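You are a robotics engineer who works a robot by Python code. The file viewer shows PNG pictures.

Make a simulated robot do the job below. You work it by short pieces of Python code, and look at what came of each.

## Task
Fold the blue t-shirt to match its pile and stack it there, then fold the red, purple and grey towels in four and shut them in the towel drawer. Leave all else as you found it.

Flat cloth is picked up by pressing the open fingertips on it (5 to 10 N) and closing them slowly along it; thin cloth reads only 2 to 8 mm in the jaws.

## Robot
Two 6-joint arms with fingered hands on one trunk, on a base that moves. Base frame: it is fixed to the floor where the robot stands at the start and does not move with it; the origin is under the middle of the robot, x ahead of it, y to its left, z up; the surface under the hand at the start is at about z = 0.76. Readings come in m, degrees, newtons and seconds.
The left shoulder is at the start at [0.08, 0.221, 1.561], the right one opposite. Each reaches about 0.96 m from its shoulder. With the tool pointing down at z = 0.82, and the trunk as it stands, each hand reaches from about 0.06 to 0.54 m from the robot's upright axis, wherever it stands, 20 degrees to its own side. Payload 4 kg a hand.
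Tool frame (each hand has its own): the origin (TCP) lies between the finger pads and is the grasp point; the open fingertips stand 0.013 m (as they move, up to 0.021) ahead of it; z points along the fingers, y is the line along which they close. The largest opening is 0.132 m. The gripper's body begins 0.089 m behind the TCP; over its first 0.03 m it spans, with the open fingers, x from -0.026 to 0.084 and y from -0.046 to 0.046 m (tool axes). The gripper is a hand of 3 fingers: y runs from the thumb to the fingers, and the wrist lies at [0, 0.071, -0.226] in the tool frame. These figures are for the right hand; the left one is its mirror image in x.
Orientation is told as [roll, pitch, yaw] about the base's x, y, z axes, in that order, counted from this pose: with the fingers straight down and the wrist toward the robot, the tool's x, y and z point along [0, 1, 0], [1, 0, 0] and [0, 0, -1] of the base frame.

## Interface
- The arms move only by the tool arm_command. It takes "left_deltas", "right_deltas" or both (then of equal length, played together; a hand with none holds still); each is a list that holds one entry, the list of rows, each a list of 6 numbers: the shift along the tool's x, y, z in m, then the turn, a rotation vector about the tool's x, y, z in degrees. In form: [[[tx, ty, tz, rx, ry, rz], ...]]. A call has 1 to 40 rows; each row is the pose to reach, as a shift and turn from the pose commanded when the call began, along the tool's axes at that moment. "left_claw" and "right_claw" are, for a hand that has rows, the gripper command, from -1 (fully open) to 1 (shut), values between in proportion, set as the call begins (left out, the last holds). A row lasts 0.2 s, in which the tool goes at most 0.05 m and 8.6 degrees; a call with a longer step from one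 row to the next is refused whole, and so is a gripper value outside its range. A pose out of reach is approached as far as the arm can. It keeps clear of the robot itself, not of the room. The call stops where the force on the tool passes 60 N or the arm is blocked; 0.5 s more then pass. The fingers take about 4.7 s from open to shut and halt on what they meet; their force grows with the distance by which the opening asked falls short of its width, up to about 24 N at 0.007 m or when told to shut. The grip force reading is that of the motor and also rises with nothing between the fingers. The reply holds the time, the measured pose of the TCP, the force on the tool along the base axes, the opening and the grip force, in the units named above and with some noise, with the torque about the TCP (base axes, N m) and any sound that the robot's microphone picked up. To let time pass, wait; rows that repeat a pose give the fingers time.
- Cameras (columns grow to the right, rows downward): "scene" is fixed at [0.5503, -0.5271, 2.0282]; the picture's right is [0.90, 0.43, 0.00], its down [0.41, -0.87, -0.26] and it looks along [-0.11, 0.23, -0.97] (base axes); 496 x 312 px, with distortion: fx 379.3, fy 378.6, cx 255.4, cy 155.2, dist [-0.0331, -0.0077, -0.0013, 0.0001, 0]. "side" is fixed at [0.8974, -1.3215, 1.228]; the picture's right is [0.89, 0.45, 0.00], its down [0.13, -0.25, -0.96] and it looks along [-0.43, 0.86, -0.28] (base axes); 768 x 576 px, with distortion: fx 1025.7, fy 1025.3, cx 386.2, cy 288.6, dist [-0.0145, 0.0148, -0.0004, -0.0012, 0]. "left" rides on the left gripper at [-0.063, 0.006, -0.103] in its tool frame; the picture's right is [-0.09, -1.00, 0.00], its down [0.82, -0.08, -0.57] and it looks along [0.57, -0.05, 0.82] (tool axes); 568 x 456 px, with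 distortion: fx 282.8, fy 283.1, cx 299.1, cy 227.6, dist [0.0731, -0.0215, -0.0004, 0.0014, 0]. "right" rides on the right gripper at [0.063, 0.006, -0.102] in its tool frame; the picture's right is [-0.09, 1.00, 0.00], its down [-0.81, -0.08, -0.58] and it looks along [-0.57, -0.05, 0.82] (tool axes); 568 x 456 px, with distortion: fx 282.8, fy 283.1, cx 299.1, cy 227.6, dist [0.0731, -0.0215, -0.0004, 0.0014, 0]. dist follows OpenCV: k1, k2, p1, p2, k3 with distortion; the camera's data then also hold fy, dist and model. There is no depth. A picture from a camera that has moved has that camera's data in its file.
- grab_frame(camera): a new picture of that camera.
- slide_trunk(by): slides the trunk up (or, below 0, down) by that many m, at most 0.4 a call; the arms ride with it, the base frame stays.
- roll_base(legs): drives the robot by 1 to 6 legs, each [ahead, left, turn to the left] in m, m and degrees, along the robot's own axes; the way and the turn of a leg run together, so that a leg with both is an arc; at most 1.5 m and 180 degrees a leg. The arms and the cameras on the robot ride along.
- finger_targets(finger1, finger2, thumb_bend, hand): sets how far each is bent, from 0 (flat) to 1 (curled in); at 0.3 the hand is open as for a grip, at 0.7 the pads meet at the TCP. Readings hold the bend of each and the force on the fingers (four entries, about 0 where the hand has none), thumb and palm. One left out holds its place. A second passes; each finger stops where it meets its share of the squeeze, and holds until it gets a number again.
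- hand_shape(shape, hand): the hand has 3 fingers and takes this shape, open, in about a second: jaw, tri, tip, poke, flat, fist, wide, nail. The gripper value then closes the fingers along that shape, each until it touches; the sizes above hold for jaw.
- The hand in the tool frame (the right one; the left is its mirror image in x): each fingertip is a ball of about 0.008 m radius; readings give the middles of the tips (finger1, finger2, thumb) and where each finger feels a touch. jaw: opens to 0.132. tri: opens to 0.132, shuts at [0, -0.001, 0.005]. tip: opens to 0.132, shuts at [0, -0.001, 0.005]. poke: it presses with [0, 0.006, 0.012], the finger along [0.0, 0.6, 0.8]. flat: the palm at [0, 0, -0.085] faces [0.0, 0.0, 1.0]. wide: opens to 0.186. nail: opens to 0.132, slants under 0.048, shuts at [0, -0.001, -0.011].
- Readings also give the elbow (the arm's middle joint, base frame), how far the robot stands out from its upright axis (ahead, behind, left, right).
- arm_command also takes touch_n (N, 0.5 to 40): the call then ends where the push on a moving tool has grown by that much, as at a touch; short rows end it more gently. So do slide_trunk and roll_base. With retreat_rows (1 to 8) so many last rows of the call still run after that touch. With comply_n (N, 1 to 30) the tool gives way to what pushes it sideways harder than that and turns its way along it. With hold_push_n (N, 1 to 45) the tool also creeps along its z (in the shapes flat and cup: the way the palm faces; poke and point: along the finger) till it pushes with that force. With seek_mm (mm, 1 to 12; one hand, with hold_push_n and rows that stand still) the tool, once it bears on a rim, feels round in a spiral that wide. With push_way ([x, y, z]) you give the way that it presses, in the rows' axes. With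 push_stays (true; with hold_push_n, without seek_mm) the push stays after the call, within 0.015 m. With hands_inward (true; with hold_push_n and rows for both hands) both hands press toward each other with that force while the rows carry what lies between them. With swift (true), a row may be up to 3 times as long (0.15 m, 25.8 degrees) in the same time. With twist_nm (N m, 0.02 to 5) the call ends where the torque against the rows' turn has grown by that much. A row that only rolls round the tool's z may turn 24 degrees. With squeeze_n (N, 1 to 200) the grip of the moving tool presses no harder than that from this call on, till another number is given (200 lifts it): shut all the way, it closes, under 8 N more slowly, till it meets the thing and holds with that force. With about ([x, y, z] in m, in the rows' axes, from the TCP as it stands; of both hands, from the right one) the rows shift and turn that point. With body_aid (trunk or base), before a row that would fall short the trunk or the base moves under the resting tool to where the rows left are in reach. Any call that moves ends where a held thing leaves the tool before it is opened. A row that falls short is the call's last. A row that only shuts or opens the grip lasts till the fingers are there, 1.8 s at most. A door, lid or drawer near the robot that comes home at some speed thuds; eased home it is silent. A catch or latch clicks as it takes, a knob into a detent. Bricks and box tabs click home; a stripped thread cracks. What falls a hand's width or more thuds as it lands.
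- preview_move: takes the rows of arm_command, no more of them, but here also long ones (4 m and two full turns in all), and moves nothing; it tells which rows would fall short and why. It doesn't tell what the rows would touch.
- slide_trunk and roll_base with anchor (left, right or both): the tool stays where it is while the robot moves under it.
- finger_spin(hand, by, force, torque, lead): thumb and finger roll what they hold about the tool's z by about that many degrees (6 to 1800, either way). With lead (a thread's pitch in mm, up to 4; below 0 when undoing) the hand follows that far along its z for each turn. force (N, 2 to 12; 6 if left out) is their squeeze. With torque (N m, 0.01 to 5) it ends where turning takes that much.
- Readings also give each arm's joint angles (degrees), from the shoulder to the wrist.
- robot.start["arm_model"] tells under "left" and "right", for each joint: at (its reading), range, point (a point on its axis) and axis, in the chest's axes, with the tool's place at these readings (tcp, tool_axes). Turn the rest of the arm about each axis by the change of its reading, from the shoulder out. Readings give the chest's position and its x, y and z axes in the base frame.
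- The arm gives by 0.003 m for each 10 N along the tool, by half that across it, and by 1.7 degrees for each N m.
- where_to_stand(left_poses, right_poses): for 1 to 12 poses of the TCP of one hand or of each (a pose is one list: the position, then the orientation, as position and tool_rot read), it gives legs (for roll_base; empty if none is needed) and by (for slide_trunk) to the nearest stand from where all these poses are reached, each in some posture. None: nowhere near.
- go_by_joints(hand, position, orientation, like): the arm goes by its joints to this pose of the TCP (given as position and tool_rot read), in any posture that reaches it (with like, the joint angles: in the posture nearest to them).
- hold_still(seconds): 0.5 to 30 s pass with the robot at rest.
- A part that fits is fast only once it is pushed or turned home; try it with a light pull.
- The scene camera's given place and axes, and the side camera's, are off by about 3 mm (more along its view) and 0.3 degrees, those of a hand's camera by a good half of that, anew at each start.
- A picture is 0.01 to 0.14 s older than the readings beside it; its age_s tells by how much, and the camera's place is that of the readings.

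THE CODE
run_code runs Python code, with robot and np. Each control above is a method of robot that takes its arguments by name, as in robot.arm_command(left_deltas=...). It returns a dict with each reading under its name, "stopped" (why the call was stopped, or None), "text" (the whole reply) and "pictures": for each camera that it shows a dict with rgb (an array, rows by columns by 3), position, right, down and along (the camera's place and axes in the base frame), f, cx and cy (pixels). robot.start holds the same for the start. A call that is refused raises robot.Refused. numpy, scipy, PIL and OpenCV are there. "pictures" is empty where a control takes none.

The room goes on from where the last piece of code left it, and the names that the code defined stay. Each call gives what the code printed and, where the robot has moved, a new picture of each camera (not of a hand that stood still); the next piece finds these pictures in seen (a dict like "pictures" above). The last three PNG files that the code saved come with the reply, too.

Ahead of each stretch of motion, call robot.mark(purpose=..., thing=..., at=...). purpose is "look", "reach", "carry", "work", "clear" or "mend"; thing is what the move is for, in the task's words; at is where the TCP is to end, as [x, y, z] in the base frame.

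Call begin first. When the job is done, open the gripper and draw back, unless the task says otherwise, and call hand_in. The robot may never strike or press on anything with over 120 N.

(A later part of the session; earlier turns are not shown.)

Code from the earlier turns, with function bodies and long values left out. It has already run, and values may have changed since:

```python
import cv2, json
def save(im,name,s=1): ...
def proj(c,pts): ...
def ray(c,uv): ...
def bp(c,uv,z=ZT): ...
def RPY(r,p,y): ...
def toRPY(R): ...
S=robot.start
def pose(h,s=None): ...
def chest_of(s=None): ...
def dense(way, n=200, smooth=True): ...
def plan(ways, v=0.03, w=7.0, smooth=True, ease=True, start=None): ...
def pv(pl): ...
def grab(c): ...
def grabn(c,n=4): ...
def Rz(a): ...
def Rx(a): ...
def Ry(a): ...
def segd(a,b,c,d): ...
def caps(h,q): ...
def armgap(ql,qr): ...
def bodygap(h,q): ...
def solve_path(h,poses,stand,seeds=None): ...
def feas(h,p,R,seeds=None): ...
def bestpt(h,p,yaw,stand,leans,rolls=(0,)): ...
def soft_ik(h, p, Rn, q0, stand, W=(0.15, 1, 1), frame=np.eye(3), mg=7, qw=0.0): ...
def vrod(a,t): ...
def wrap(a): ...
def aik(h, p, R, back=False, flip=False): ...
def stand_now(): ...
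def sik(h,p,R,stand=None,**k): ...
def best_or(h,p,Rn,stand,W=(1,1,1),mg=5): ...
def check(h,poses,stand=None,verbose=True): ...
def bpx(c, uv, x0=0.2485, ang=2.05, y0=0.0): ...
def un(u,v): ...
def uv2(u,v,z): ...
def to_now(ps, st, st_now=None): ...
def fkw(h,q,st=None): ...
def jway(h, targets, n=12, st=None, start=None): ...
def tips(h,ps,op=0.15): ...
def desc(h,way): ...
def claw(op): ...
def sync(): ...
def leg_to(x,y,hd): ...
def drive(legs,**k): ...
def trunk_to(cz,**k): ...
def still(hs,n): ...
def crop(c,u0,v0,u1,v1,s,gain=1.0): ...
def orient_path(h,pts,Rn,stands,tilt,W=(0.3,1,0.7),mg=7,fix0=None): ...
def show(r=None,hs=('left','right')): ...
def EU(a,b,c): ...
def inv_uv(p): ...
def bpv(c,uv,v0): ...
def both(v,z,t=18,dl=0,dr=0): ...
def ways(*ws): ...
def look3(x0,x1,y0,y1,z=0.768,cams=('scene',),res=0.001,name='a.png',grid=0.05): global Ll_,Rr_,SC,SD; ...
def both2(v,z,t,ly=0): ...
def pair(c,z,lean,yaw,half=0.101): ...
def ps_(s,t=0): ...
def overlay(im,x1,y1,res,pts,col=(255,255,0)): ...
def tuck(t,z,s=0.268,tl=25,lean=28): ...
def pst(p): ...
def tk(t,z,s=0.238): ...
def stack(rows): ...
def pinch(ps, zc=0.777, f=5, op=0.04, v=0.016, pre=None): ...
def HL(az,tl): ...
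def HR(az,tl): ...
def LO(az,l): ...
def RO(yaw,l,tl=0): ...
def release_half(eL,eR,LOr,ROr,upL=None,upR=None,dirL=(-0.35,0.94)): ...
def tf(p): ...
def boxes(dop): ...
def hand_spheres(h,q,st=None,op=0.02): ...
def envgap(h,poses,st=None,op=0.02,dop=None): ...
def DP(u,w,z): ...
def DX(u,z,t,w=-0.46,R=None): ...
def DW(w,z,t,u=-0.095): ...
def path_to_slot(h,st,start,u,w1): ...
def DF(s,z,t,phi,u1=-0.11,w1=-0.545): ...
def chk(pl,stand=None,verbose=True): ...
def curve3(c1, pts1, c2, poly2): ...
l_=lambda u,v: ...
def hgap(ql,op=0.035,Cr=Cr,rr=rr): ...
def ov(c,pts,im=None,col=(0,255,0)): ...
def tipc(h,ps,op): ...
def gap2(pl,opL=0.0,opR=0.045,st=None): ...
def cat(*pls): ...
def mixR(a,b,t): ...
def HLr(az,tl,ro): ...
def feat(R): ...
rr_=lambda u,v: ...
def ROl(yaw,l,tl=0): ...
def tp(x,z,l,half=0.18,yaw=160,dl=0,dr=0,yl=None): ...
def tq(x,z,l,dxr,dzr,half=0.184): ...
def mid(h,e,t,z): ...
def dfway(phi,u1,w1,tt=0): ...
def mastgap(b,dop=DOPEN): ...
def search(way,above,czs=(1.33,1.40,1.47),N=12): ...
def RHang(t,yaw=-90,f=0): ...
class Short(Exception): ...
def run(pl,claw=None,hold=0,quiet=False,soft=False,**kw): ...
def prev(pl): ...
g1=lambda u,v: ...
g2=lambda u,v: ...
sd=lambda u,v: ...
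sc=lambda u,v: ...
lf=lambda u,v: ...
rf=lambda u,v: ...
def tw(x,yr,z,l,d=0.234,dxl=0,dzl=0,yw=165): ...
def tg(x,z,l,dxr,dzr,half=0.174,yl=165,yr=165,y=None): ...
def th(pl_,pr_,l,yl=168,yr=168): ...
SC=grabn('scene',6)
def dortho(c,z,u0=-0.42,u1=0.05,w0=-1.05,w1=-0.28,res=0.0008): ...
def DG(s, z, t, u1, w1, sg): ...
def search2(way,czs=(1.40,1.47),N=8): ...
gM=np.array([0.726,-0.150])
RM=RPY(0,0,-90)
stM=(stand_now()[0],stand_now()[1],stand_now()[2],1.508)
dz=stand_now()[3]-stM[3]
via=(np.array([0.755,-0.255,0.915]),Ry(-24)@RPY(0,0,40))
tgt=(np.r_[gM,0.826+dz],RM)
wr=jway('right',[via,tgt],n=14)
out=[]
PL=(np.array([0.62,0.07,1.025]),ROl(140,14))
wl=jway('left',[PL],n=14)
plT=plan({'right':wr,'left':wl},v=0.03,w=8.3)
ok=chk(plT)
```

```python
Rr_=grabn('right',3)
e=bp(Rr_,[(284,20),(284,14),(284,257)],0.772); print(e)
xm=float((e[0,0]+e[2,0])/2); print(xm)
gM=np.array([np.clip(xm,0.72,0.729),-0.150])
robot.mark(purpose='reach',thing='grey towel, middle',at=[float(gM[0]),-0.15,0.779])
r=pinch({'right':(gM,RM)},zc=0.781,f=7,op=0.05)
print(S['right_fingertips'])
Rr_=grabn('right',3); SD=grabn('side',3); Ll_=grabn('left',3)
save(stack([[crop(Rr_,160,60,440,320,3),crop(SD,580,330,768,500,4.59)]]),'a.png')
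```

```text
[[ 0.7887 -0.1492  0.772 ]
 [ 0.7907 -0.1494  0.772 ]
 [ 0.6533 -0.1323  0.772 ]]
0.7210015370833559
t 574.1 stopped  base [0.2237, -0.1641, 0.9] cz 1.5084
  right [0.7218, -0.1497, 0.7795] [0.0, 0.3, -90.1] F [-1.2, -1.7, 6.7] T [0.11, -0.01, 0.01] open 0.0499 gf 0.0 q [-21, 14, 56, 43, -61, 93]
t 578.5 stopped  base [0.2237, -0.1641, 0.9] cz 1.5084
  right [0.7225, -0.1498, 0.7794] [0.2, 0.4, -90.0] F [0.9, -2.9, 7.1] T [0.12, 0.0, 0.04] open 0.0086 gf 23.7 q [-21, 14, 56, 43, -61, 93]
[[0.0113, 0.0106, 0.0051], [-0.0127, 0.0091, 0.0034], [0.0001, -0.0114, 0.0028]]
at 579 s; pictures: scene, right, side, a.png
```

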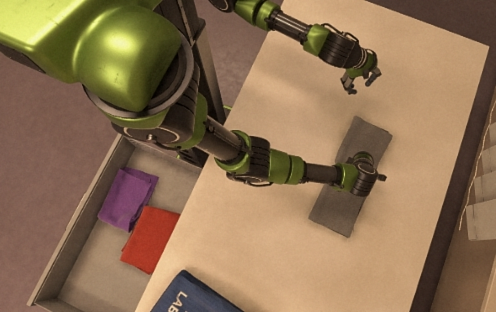

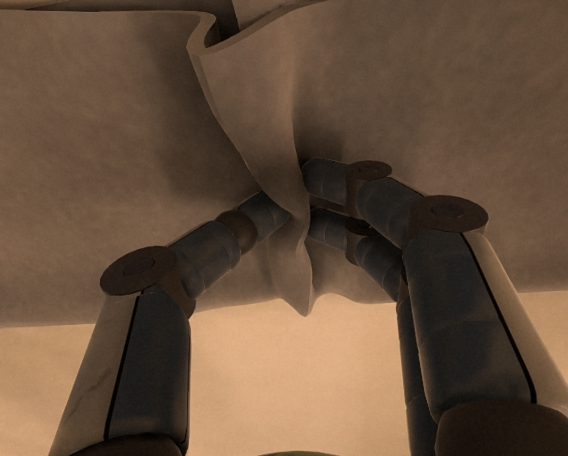

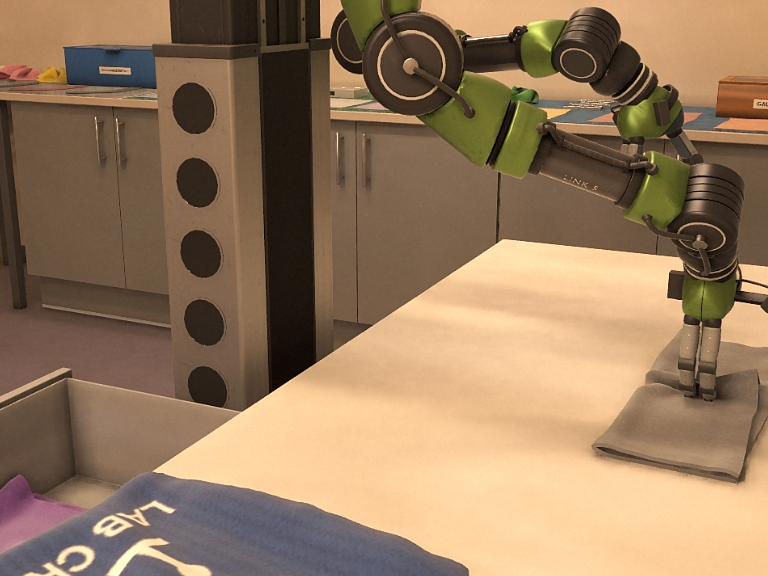

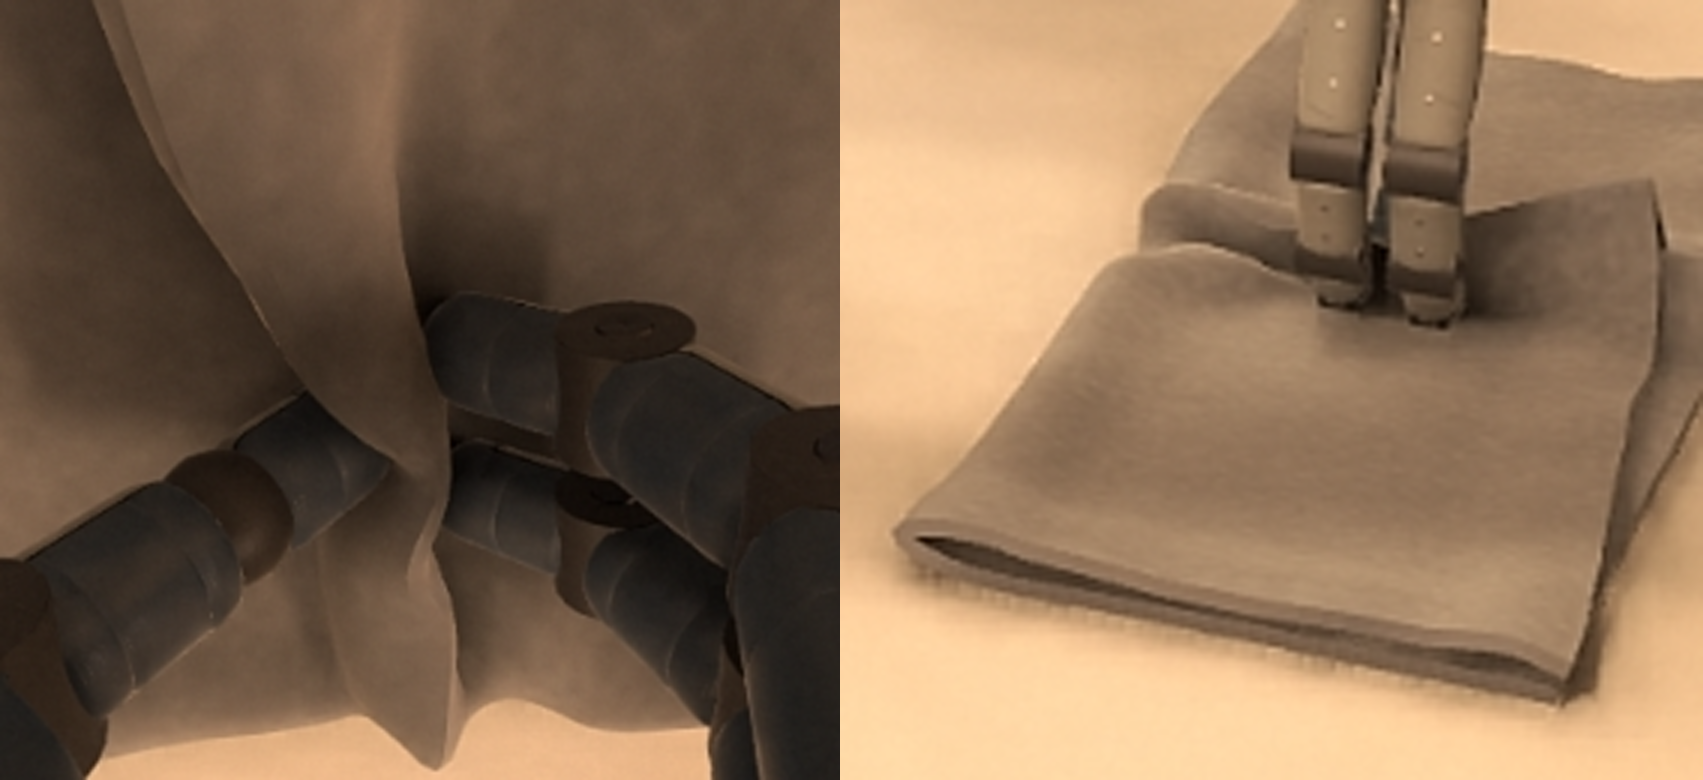

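```python
p0=pose('right')[0]
pl=plan({'right':[(np.array([0.722,-0.15,0.84]),RHang(2,-90))]},v=0.014,w=5)
print(chk(pl))
robot.mark(purpose='carry',thing='grey towel',at=[0.715,-0.15,1.02])
r=run(pl,quiet=True); show(r); print(S['right_fingertips'])
Rr_=grabn('right',3); SD=grabn('side',3); Ll_=grabn('left',3)
save(stack([[crop(Ll_,160,80,400,340,3),crop(SD,580,300,768,500,3.9)]]),'a.png')
```

```text
right margin 34.5 (row 0/6) jump 3.9 body 0.18 worst q [-20.  14.  57.  43. -62.  93.] end [-20.  10.  71.  42. -70. 100.]
  arm gap 0.171 body 0.175 first step 1
True
t 580.2 stopped  base [0.2237, -0.1641, 0.9] cz 1.5083
  left [0.6196, 0.071, 0.9513] [9.1, 10.5, -139.1] F [1.0, -0.2, 0.3] T [0.04, 0.13, 0.02] open 0.0296 gf 0.0 q [-10, -27, 124, -36, -59, -119]
  right [0.7207, -0.1501, 0.8399] [-0.2, 1.6, -89.9] F [0.1, -1.3, 0.0] T [0.18, 0.01, 0.03] open 0.0082 gf 24.2 q [-20, 10, 72, 41, -71, 101]
[[0.0132, 0.009, 0.0048], [-0.0127, 0.0091, 0.0034], [0.0001, -0.0114, 0.0028]]
at 580 s; pictures: scene, right, side, a.png
```

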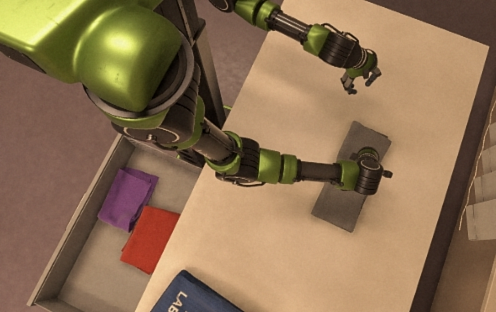

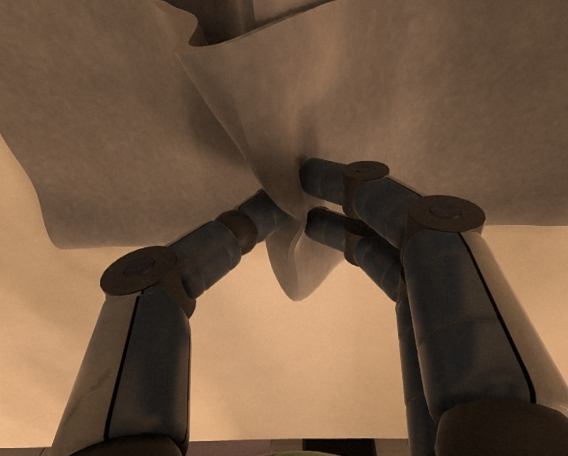

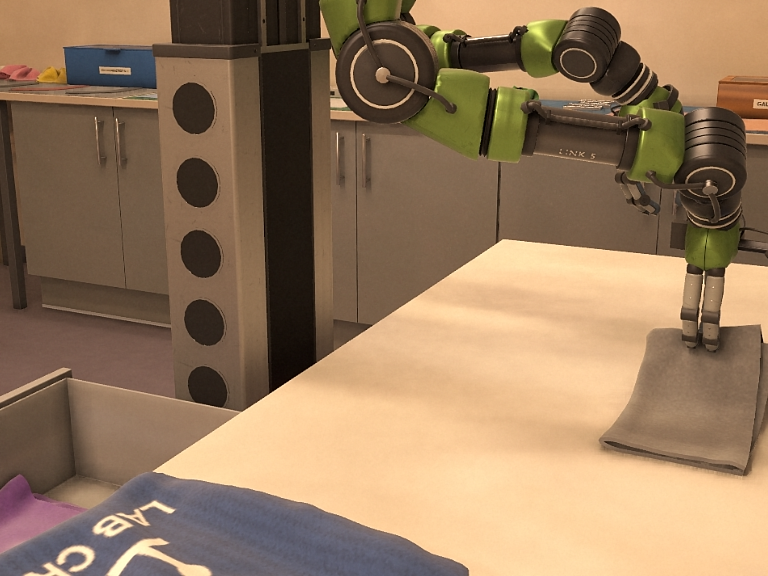

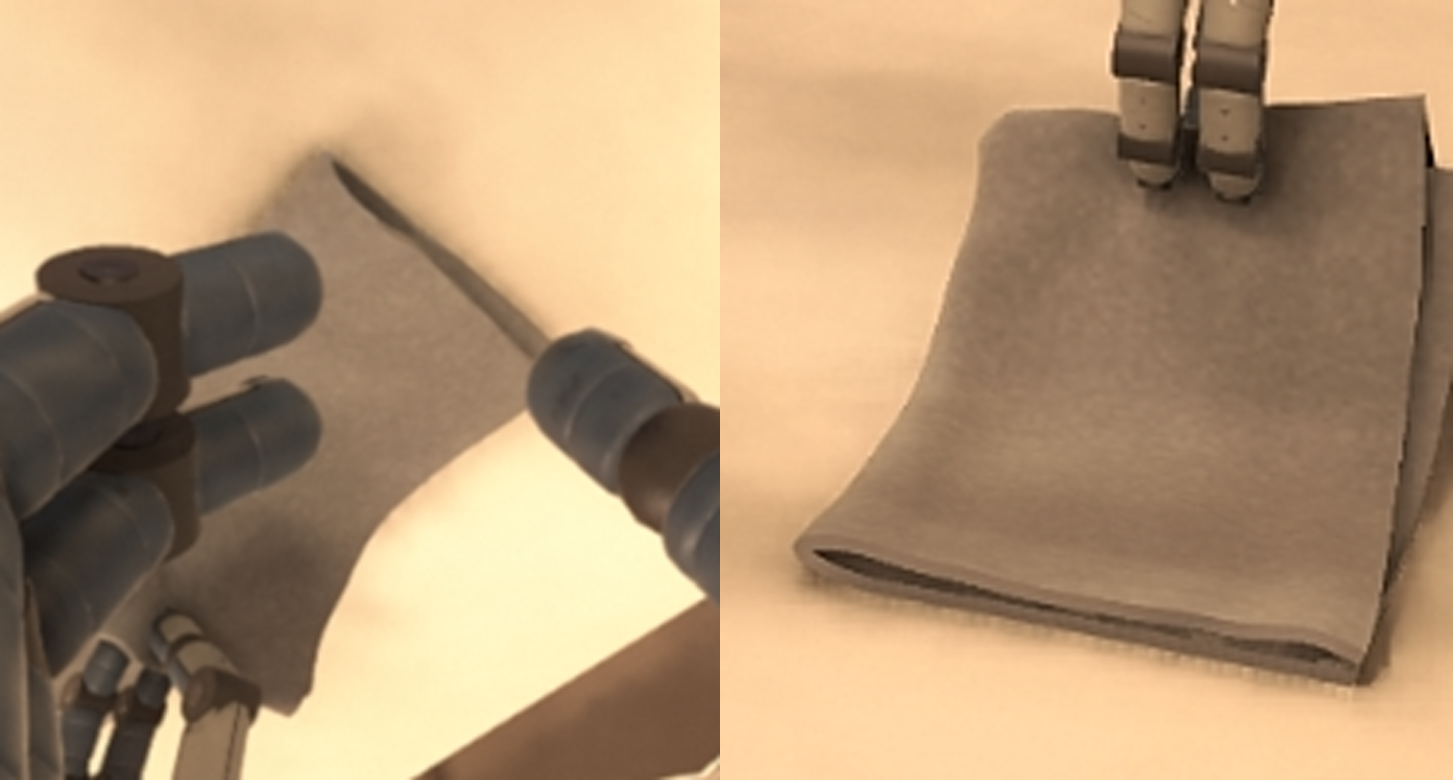

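```python
STG=(-0.22,-0.65,-5,1.45)
st0=DG(0.205,0.962,16,-0.257,-0.875,1)
car=to_now(st0,STG); print(car[0],toRPY(car[1]),sik('right',*car))
wayU=[(np.array([0.72,-0.15,0.93]),RHang(6,-89)),(np.array([0.715,-0.15,1.0]),RHang(10,-88)),(np.array([0.67,-0.151,1.022]),mixR(RHang(12,-88),car[1],0.25)),car]
pl=plan({'right':wayU},v=0.02,w=5)
ok=chk(pl); print(ok); prev(pl)
for b in [(0.2237,-0.164,0.9),(0.0,-0.175,0),(-0.15,-0.2,0),(-0.165,-0.28,-1),(-0.18,-0.36,-2),(-0.2,-0.5,-3),(-0.22,-0.65,-5)]: print(b,round(mastgap(b),3))
print(proj(SC,np.array([[-0.5,-0.95,0],[0.07,-0.95,0],[-0.5,-0.6,0],[-0.5,-0.95,0.3],[-0.2,-1.1,0.0]])))
```

```text
[ 0.4685 -0.1686  1.0203] [  0.    16.   -82.05] (array([[-24.7961, -28.3451, 134.0807,  52.5544, -84.7986, 113.1059]]), array([12.9193]))
right margin 12.9 (row 21/22) jump 4.2 body 0.11 worst q [-25. -28. 134.  53. -85. 113.] end [-25. -28. 134.  53. -85. 113.]
  arm gap 0.087 body 0.107 first step 1
True
preview: every row is in reach
right fingertips at the last pose, as now bent (base frame): [[0.481, -0.174, 1.014], [0.457, -0.178, 1.015], [0.466, -0.157, 1.021]]
(0.2237, -0.164, 0.9) 0.063
(0.0, -0.175, 0) 0.06
(-0.15, -0.2, 0) 0.057
(-0.165, -0.28, -1) 0.059
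(-0.18, -0.36, -2) 0.071
(-0.2, -0.5, -3) 0.089
(-0.22, -0.65, -5) 0.111
[[ 41.5805 242.1475]
 [134.6546 291.579 ]
 [ 76.0881 183.4774]
 [  6.0497 239.4877]
 [ 74.598  295.0447]]
at 580 s; pictures: scene, side
```

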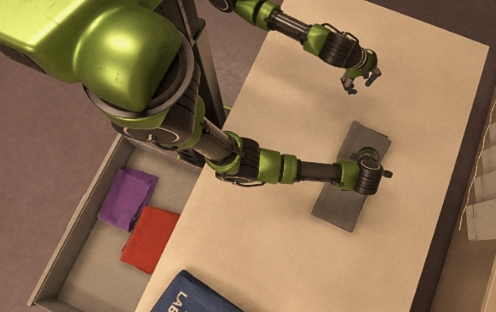

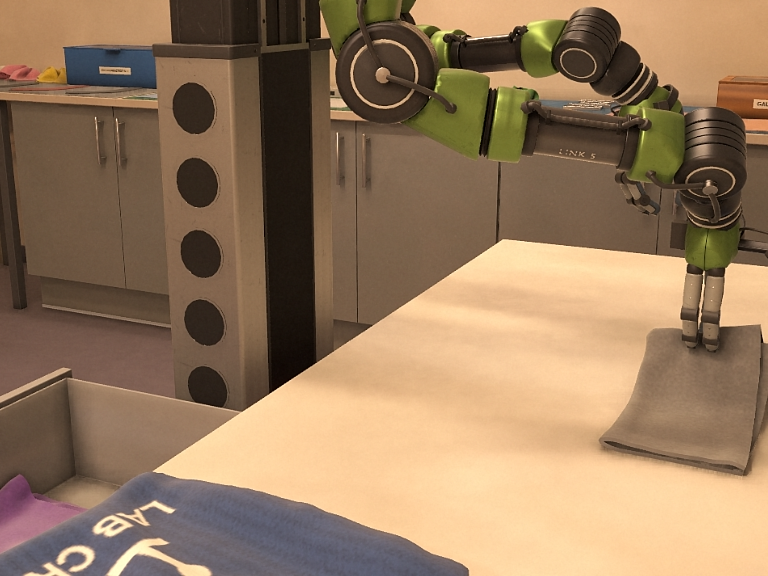

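```python
robot.mark(purpose='carry',thing='grey towel',at=[float(v) for v in car[0]])
r=run(pl,quiet=True); show(r); print(S['right_fingertips'])
Rr_=grabn('right',3); SD=grabn('side',3); Ll_=grabn('left',3)
save(stack([[crop(SD,380,150,560,430,3.2)]]),'a.png')
```

```text
t 585.1 stopped  base [0.2237, -0.1641, 0.9] cz 1.5083
  left [0.619, 0.0707, 0.9516] [9.1, 10.6, -139.1] F [0.9, 0.1, 0.4] T [-0.01, 0.13, -0.01] open 0.0296 gf 0.0 q [-10, -27, 123, -36, -59, -119]
  right [0.4676, -0.1689, 1.0218] [-0.3, 15.9, -82.2] F [0.4, -0.9, 0.2] T [0.07, 0.05, 0.0] open 0.0086 gf 23.9 q [-26, -28, 135, 52, -84, 114]
[[0.0114, 0.008, 0.005], [-0.0124, 0.0081, 0.0042], [0.0001, -0.0114, 0.0028]]
at 586 s; pictures: scene, right, side, a.png
```

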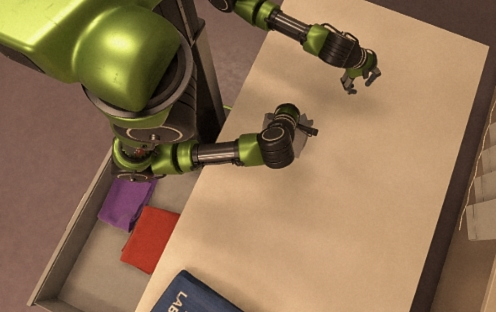

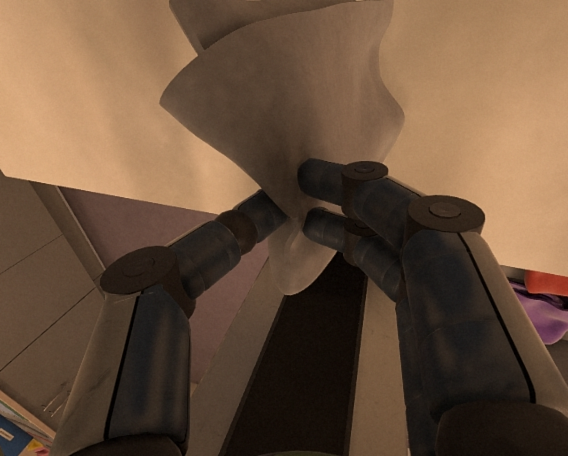

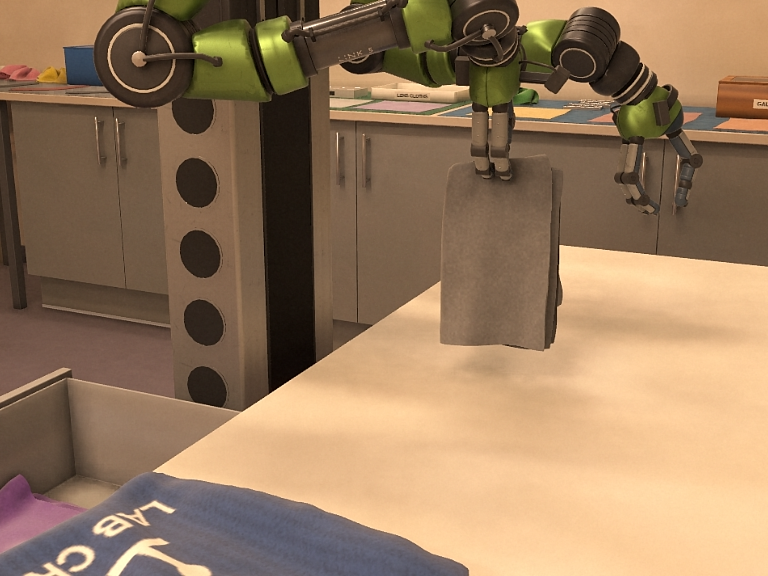

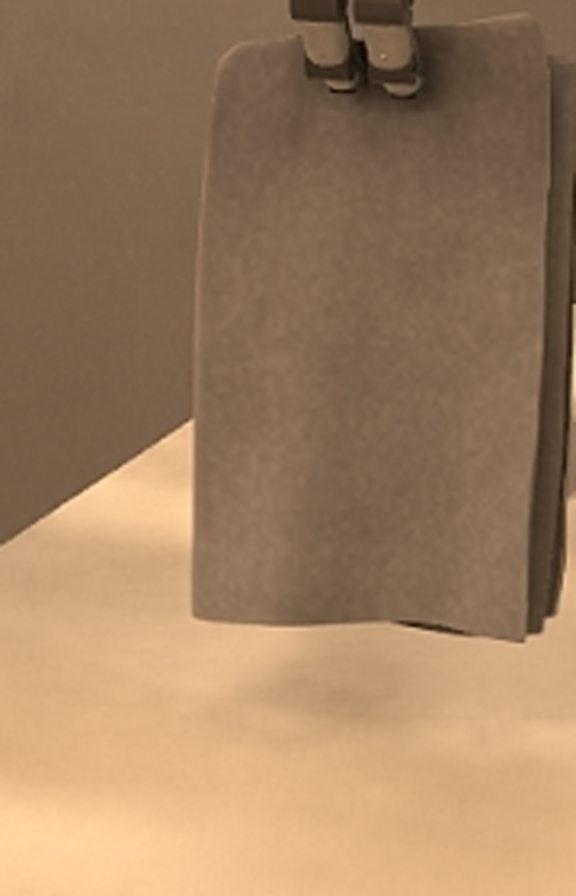

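```python
print(S['robot x, y, heading'],S['chest position'])
Ll_=grabn('left',3)
# bottom corners in the hanging plane y~-0.175
def onplane(c,uv,n,p0):
    d=ray(c,uv)[0]; o=np.array(c['position']); return o+d*((np.array(p0)-o)@n)/(d@n)
n_=Rz(8)@np.array([0,1.,0])
for uv in [(440,343),(544,350),(448,166),(547,155)]: print(onplane(SD,uv,n_,[0.4676,-0.178,1.0]))
```

```text
[0.2237, -0.1641, 0.9] [0.2297, -0.1648, 1.5083]
[ 0.4059 -0.1867  0.7954]
[ 0.5377 -0.1681  0.8011]
[ 0.4125 -0.1857  1.0228]
[ 0.5309 -0.1691  1.0422]
at 587 s; pictures: none, as the robot has not moved
```

```python
def legs_via(pts):
    b=list(S['robot x, y, heading']); out=[]
    for x,y,hd in pts:
        th=hd-b[2]; d=Rz(-b[2]-th/2)@np.array([x-b[0],y-b[1],0]); s=1 if abs(th)<1e-3 else np.radians(th/2)/np.sin(np.radians(th/2))
        out.append([float(d[0]*s),float(d[1]*s),float(th)]); b=[x,y,hd]
    return out
legs=legs_via([(-0.165,-0.19,0.9),(-0.226,-0.649,-5)]); print(legs)
robot.mark(purpose='carry',thing='grey towel to the drawer',at=[0.015,-0.67,1.02])
r=drive(legs); show(r); print(S['right_fingertips'])
Rr_=grabn('right',3); SD=grabn('side',3); Ll_=grabn('left',3); SC=grabn('scene',4)
```

```text
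[[-0.38905886656399763, -0.019791370542170315, 0.0], [-0.04456147319110647, -0.4610919981035061, -5.9]]
t 592.5 stopped  base [-0.2197, -0.6552, -4.9] cz 1.5083
  left [0.1902, -0.4602, 0.951] [9.1, 10.5, -144.9] F [1.0, -0.6, 0.1] T [0.06, 0.14, 0.04] open 0.0296 gf 0.0 q [-10, -27, 123, -36, -59, -119]
  right [0.0148, -0.6829, 1.0211] [-0.4, 15.8, -88.0] F [0.4, -1.3, 0.3] T [0.11, 0.03, 0.06] open 0.0086 gf 24.2 q [-26, -28, 134, 52, -84, 114]
[[0.0114, 0.0075, 0.0039], [-0.0124, 0.0081, 0.0042], [0.0001, -0.0114, 0.0028]]
at 594 s; pictures: scene, right, left, side
```

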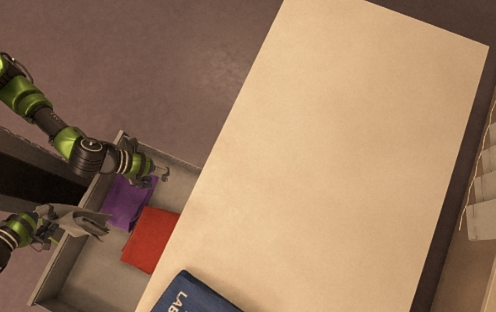

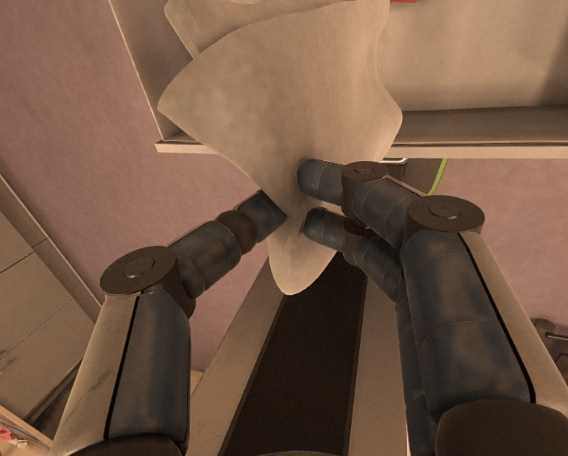

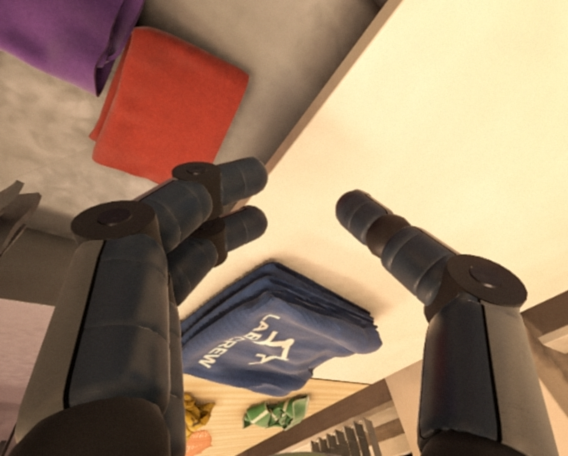

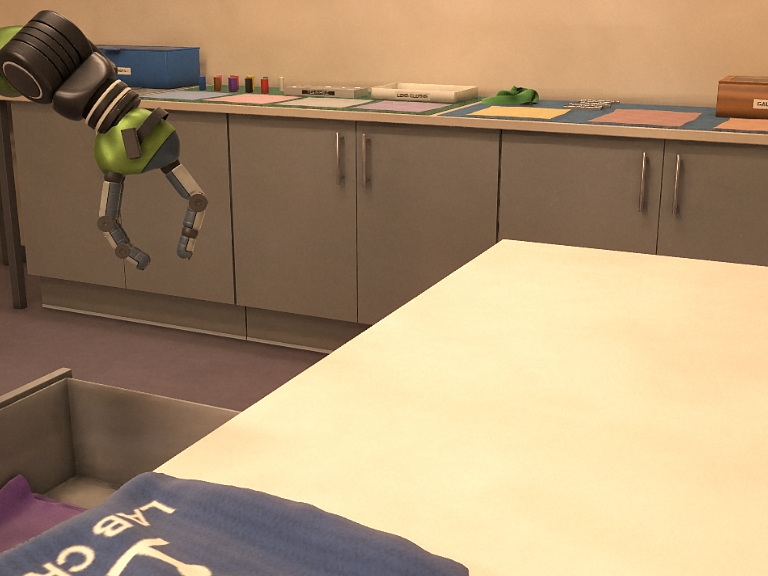

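```python
def seg(a,b,n=30): return np.array([DP(*(np.array(a)+(np.array(b)-np.array(a))*t)) for t in np.linspace(0,1,n)])
E=np.vstack([seg((-0.33,-1.0,0.727),(-0.33,-0.32,0.727)),seg((-0.362,-1.0,0.727),(-0.362,-0.32,0.727)),seg((-0.33,-0.977,0.575),(-0.33,-0.345,0.575)),seg((-0.33,-0.977,0.575),(0,-0.977,0.575)),seg((-0.33,-0.977,0.716),(0,-0.977,0.716)),seg((-0.33,-0.345,0.716),(0,-0.345,0.716)),seg((0,-1.0,0.76),(0,-0.3,0.76))])
def ovs(c,P,s=2,gain=1.0):
    im=cv2.resize(np.clip(c['rgb']*gain,0,255).astype(np.uint8),None,fx=s,fy=s,interpolation=cv2.INTER_CUBIC)
    fr=(P-np.array(c['position']))@np.array(c['along']); dd=np.linalg.norm(P-np.array(c['position']),axis=1)
    for u,v in proj(c,P[fr>0.5*dd]): cv2.circle(im,(int((u+0.5)*s),int((v+0.5)*s)),2,(0,255,0),-1)
    return im
save(ovs(Rr_,E,2,1.3),'a.png'); save(ovs(Ll_,E,2),'b.png'); save(ovs(SC,E,3,1.4)[330:,:750],'c.png')
```

```text
at 594 s; pictures: a.png, b.png, c.png
```

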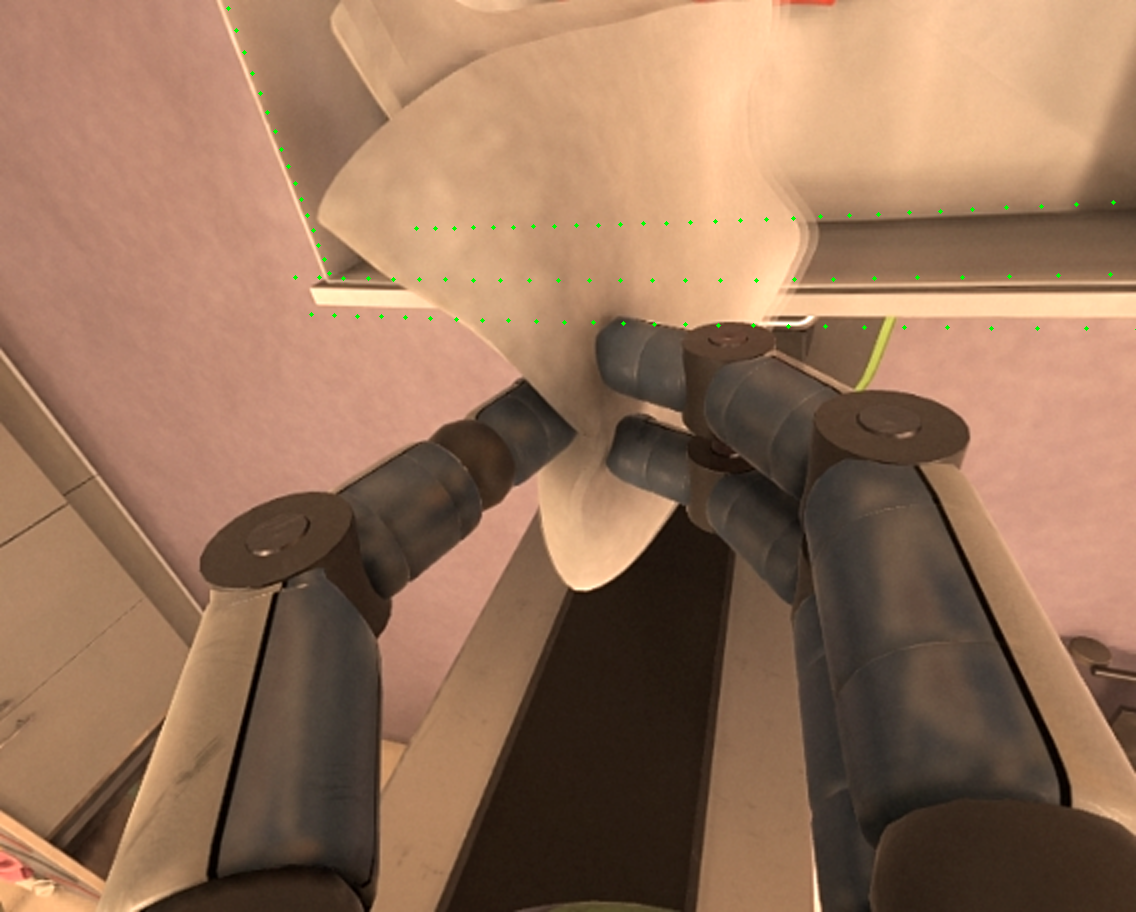

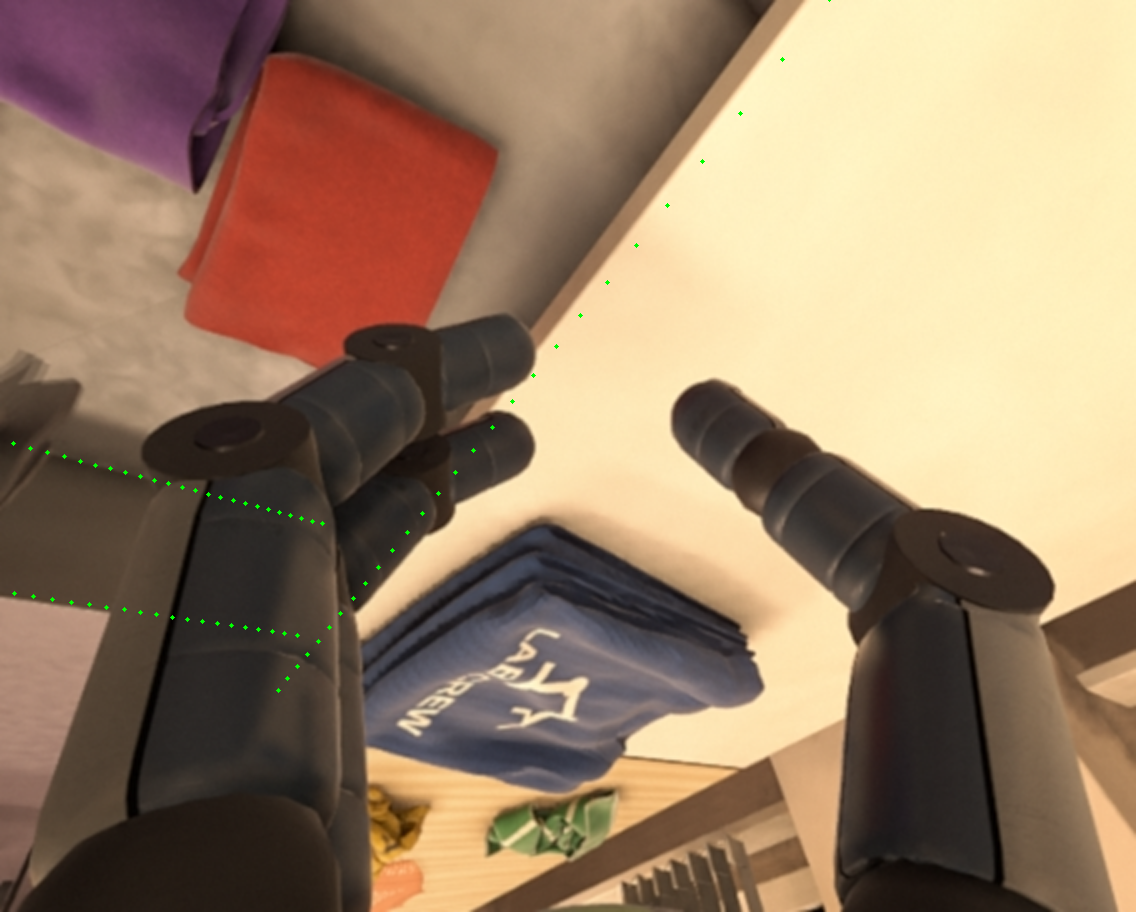

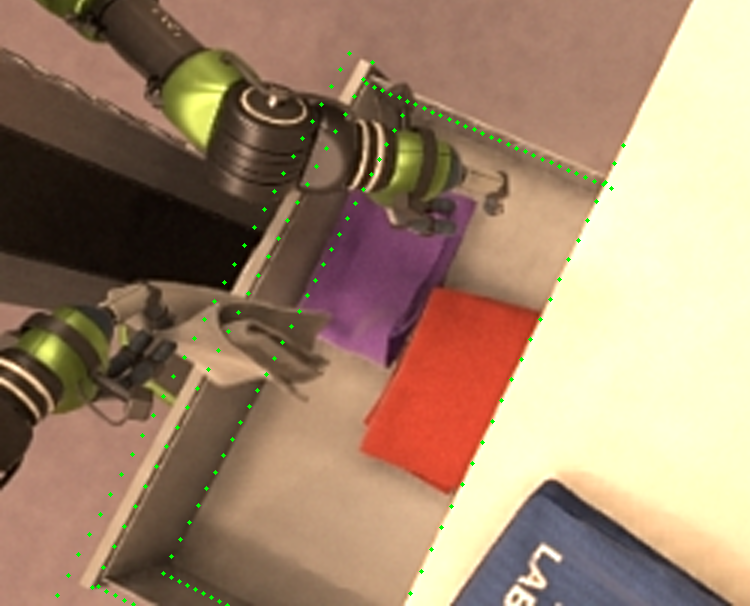

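```python
U1,W1_=-0.257,-0.88
kG=[(0.213,0.89,17),(0.216,0.84,18),(0.203,0.803,18),(0.135,0.745,17),(0.068,0.68,14),(0.015,0.624,9),(-0.003,0.604,6)]
wayG=[DG(*k,U1,W1_,1) for k in kG]
relG=[(-0.003,0.605,6),(-0.005,0.607,6),(-0.009,0.612,6),(-0.014,0.62,5),(-0.019,0.632,4),(-0.021,0.65,3),(-0.019,0.675,2),(-0.012,0.71,2)]
sn=stand_now(); stg=(sn[0],sn[1],sn[2],1.45)
print(envgap('right',wayG,stg,0.009)); print(envgap('right',[DG(*k,U1,W1_,1) for k in relG],stg,0.036))
print(sik('right',np.array([p for p,R in wayG]),np.array([R for p,R in wayG]),stg)[1].round(0))
robot.mark(purpose='carry',thing='grey towel into the drawer',at=[float(v) for v in wayG[-1][0]])
r=trunk_to(1.45); show(r)
pl=plan({'right':wayG[:3]},v=0.018,w=5)
plall=plan({'right':wayG},v=0.018,w=5)
print(chk(plall)); prev(plall)
SC=grabn('scene',2); Ll_=grabn('left',2); Rr_=grabn('right',2)
```

```text
{'top': (0.169, 5), 'front': (0.023, 6), 'wallL': (0.317, 2), 'wallR': (0.018, 6), 'floor': (0.015, 6), 'pile': (0.199, 3)}
{'top': (0.169, 5), 'front': (0.023, 0), 'wallL': (0.473, 0), 'wallR': (0.005, 5), 'floor': (0.014, 0), 'pile': (0.199, 7)}
[25. 34. 39. 32. 27. 31. 35.]
t 595.4 stopped  base [-0.2198, -0.6556, -4.9] cz 1.4504
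  left [0.1899, -0.4618, 0.8937] [9.1, 10.6, -145.0] F [0.8, -0.1, 0.5] T [0.0, 0.12, 0.02] open 0.0296 gf 0.1 q [-10, -27, 123, -36, -59, -119]
  right [0.0148, -0.685, 0.9634] [-0.3, 15.9, -88.0] F [0.6, -1.0, 0.4] T [0.05, 0.08, 0.09] open 0.0086 gf 23.6 q [-26, -28, 134, 52, -85, 114]
right margin 14.3 (row 0/27) jump 4.1 body 0.06 worst q [-25. -28. 133.  53. -84. 112.] end [ 24.  -8.  57.  39. -80.  41.]
  arm gap 0.095 body 0.060 first step 2
True
preview: every row is in reach
right fingertips at the last pose, as now bent (base frame): [[0.035, -0.898, 0.598], [0.011, -0.899, 0.598], [0.023, -0.879, 0.601]]
at 596 s; pictures: scene, right, left, side
```

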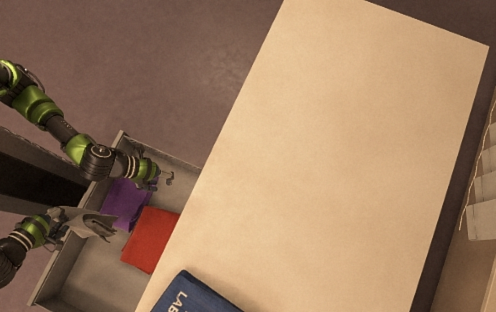

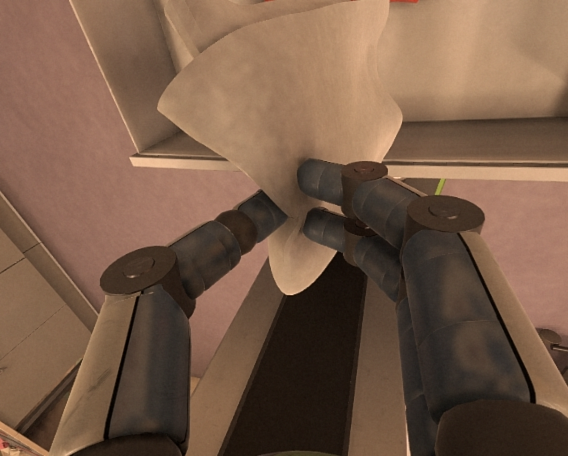

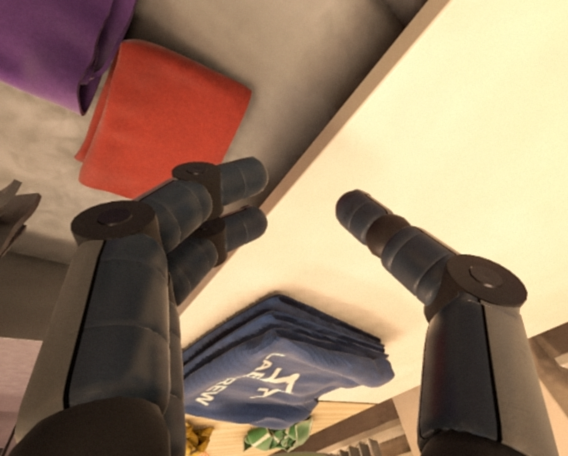

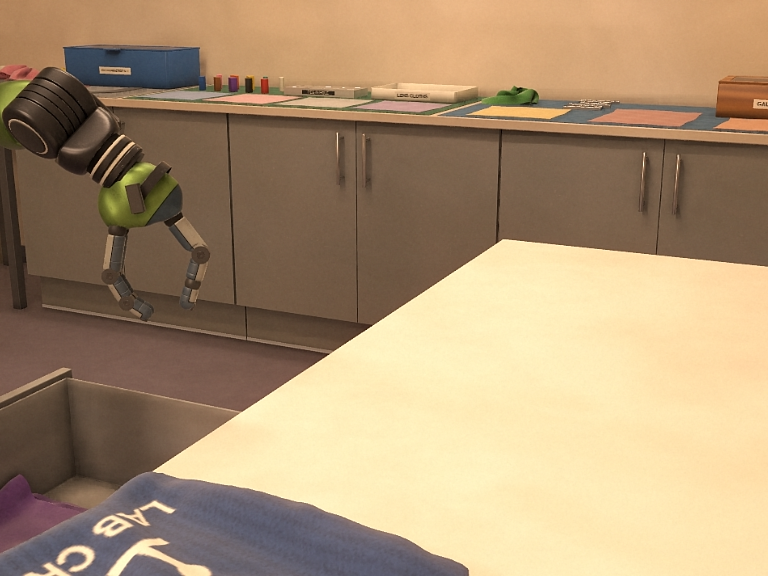

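```python
SC=grabn('scene',4); Ll_=grabn('left',3)
im=crop(SC,20,185,150,275,9,gain=1.5)
save(im,'a.png')
for uv in [(107,215),(108,222),(111,232),(106,243),(116,233)]: print(uv,tf(bp(SC,[uv],0.742)[None] if bp(SC,[uv],0.742).ndim==1 else bp(SC,[uv],0.742)).round(3))
print(tf(np.array([pose('right')[0]])))
save(crop(Ll_,0,140,120,300,6),'b.png')
for uv in [(18,181),(39,195),(27,226)]: print(uv,tf(bp(Ll_,[uv],0.742)[None]).round(3))
```

```text
(107, 215) [[-0.232 -0.613  0.742]]
(108, 222) [[-0.218 -0.632  0.742]]
(111, 232) [[-0.193 -0.657  0.742]]
(106, 243) [[-0.191 -0.696  0.742]]
(116, 233) [[-0.175 -0.654  0.742]]
[[-0.2581 -0.6762  0.9634]]
(18, 181) [[-0.2   -0.646  0.742]]
(39, 195) [[-0.185 -0.654  0.742]]
(27, 226) [[-0.187 -0.699  0.742]]
at 597 s; pictures: a.png, b.png
```

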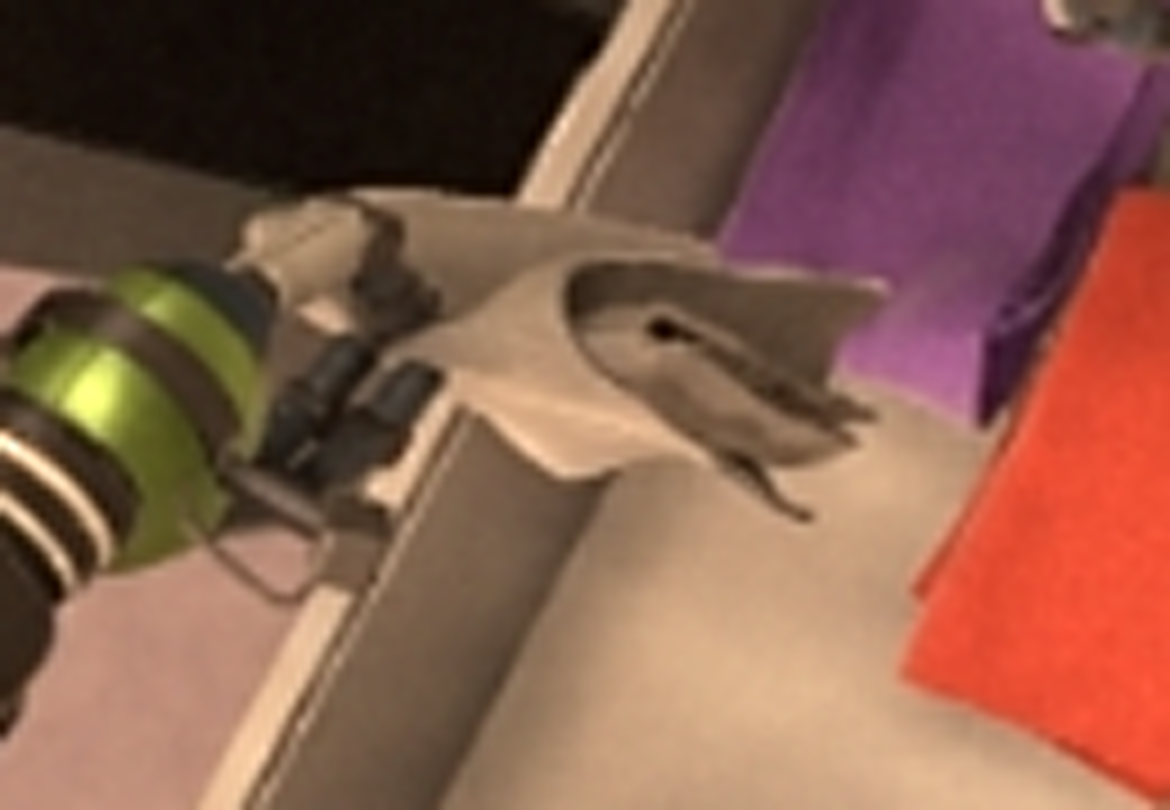

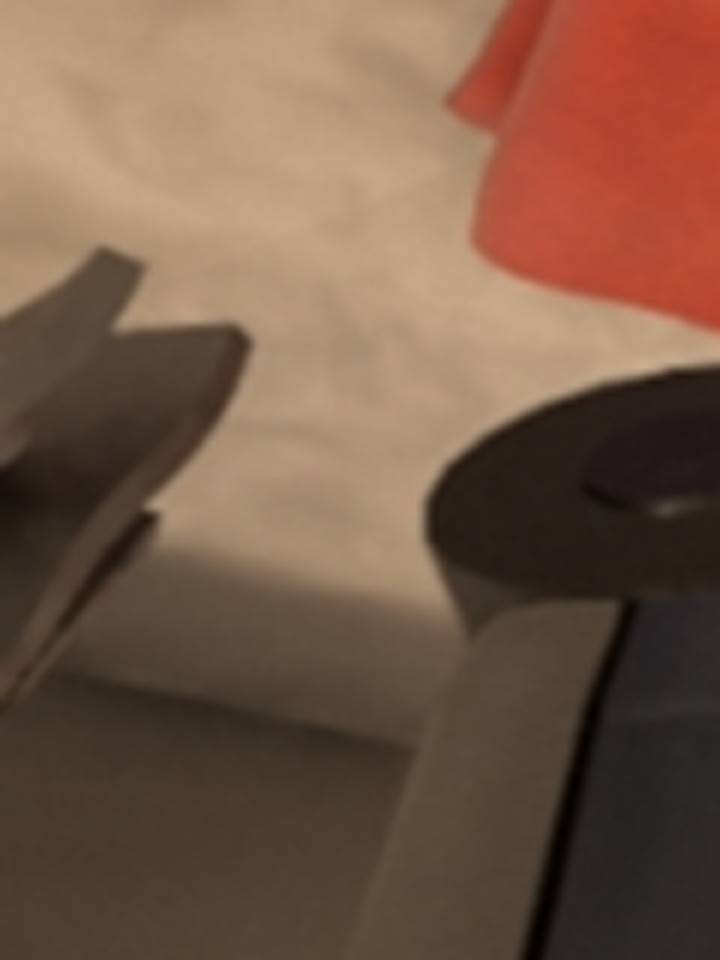

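```python
kG=[(0.207,0.94,16,-0.251),(0.213,0.89,17,-0.251),(0.214,0.84,18,-0.253),(0.203,0.806,18,-0.255),(0.162,0.781,18,-0.255),(0.113,0.738,17,-0.255),(0.061,0.68,14,-0.255),(0.015,0.624,9,-0.255),(-0.003,0.604,6,-0.255)]
wayG=[DG(s,z,t,u,W1_,1) for s,z,t,u in kG]
pl=plan({'right':wayG},v=0.017,w=5)
ok=chk(pl); print(ok,len(pl['right'])); prev(pl); print(envgap('right',pl['right'],stand_now(),0.009))
if ok:
    r=run(pl,quiet=True); show(r); print(S['right_fingertips'])
    SC=grabn('scene',5); Ll_=grabn('left',2); Rr_=grabn('right',2)
    save(dortho(SC,0.59),'a.png')
```

```text
right margin 14.4 (row 0/28) jump 4.5 body 0.06 worst q [-25. -28. 133.  53. -85. 113.] end [ 23.  -8.  57.  39. -79.  41.]
  arm gap 0.093 body 0.058 first step 2
True 28
preview: every row is in reach
right fingertips at the last pose, as now bent (base frame): [[0.037, -0.898, 0.598], [0.013, -0.899, 0.598], [0.025, -0.879, 0.601]]
{'top': (0.167, 25), 'front': (0.025, 26), 'wallL': (0.318, 9), 'wallR': (0.017, 27), 'floor': (0.015, 27), 'pile': (0.197, 22)}
t 603.0 stopped  base [-0.2198, -0.6556, -4.9] cz 1.4504
  left [0.19, -0.4616, 0.8931] [9.1, 10.6, -145.0] F [0.7, 0.0, 0.8] T [-0.03, 0.13, 0.01] open 0.0296 gf 0.1 q [-9, -27, 123, -36, -59, -119]
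  right [0.0247, -0.8912, 0.6038] [0.0, 6.1, -87.8] F [-0.3, -0.2, 1.6] T [0.13, -0.04, 0.02] open 0.0086 gf 24.0 q [23, -8, 57, 39, -80, 41]
[[0.0117, 0.0078, 0.0052], [-0.0118, 0.0093, 0.004], [0.0001, -0.0114, 0.0028]]
at 603 s; pictures: scene, right, side, a.png
```

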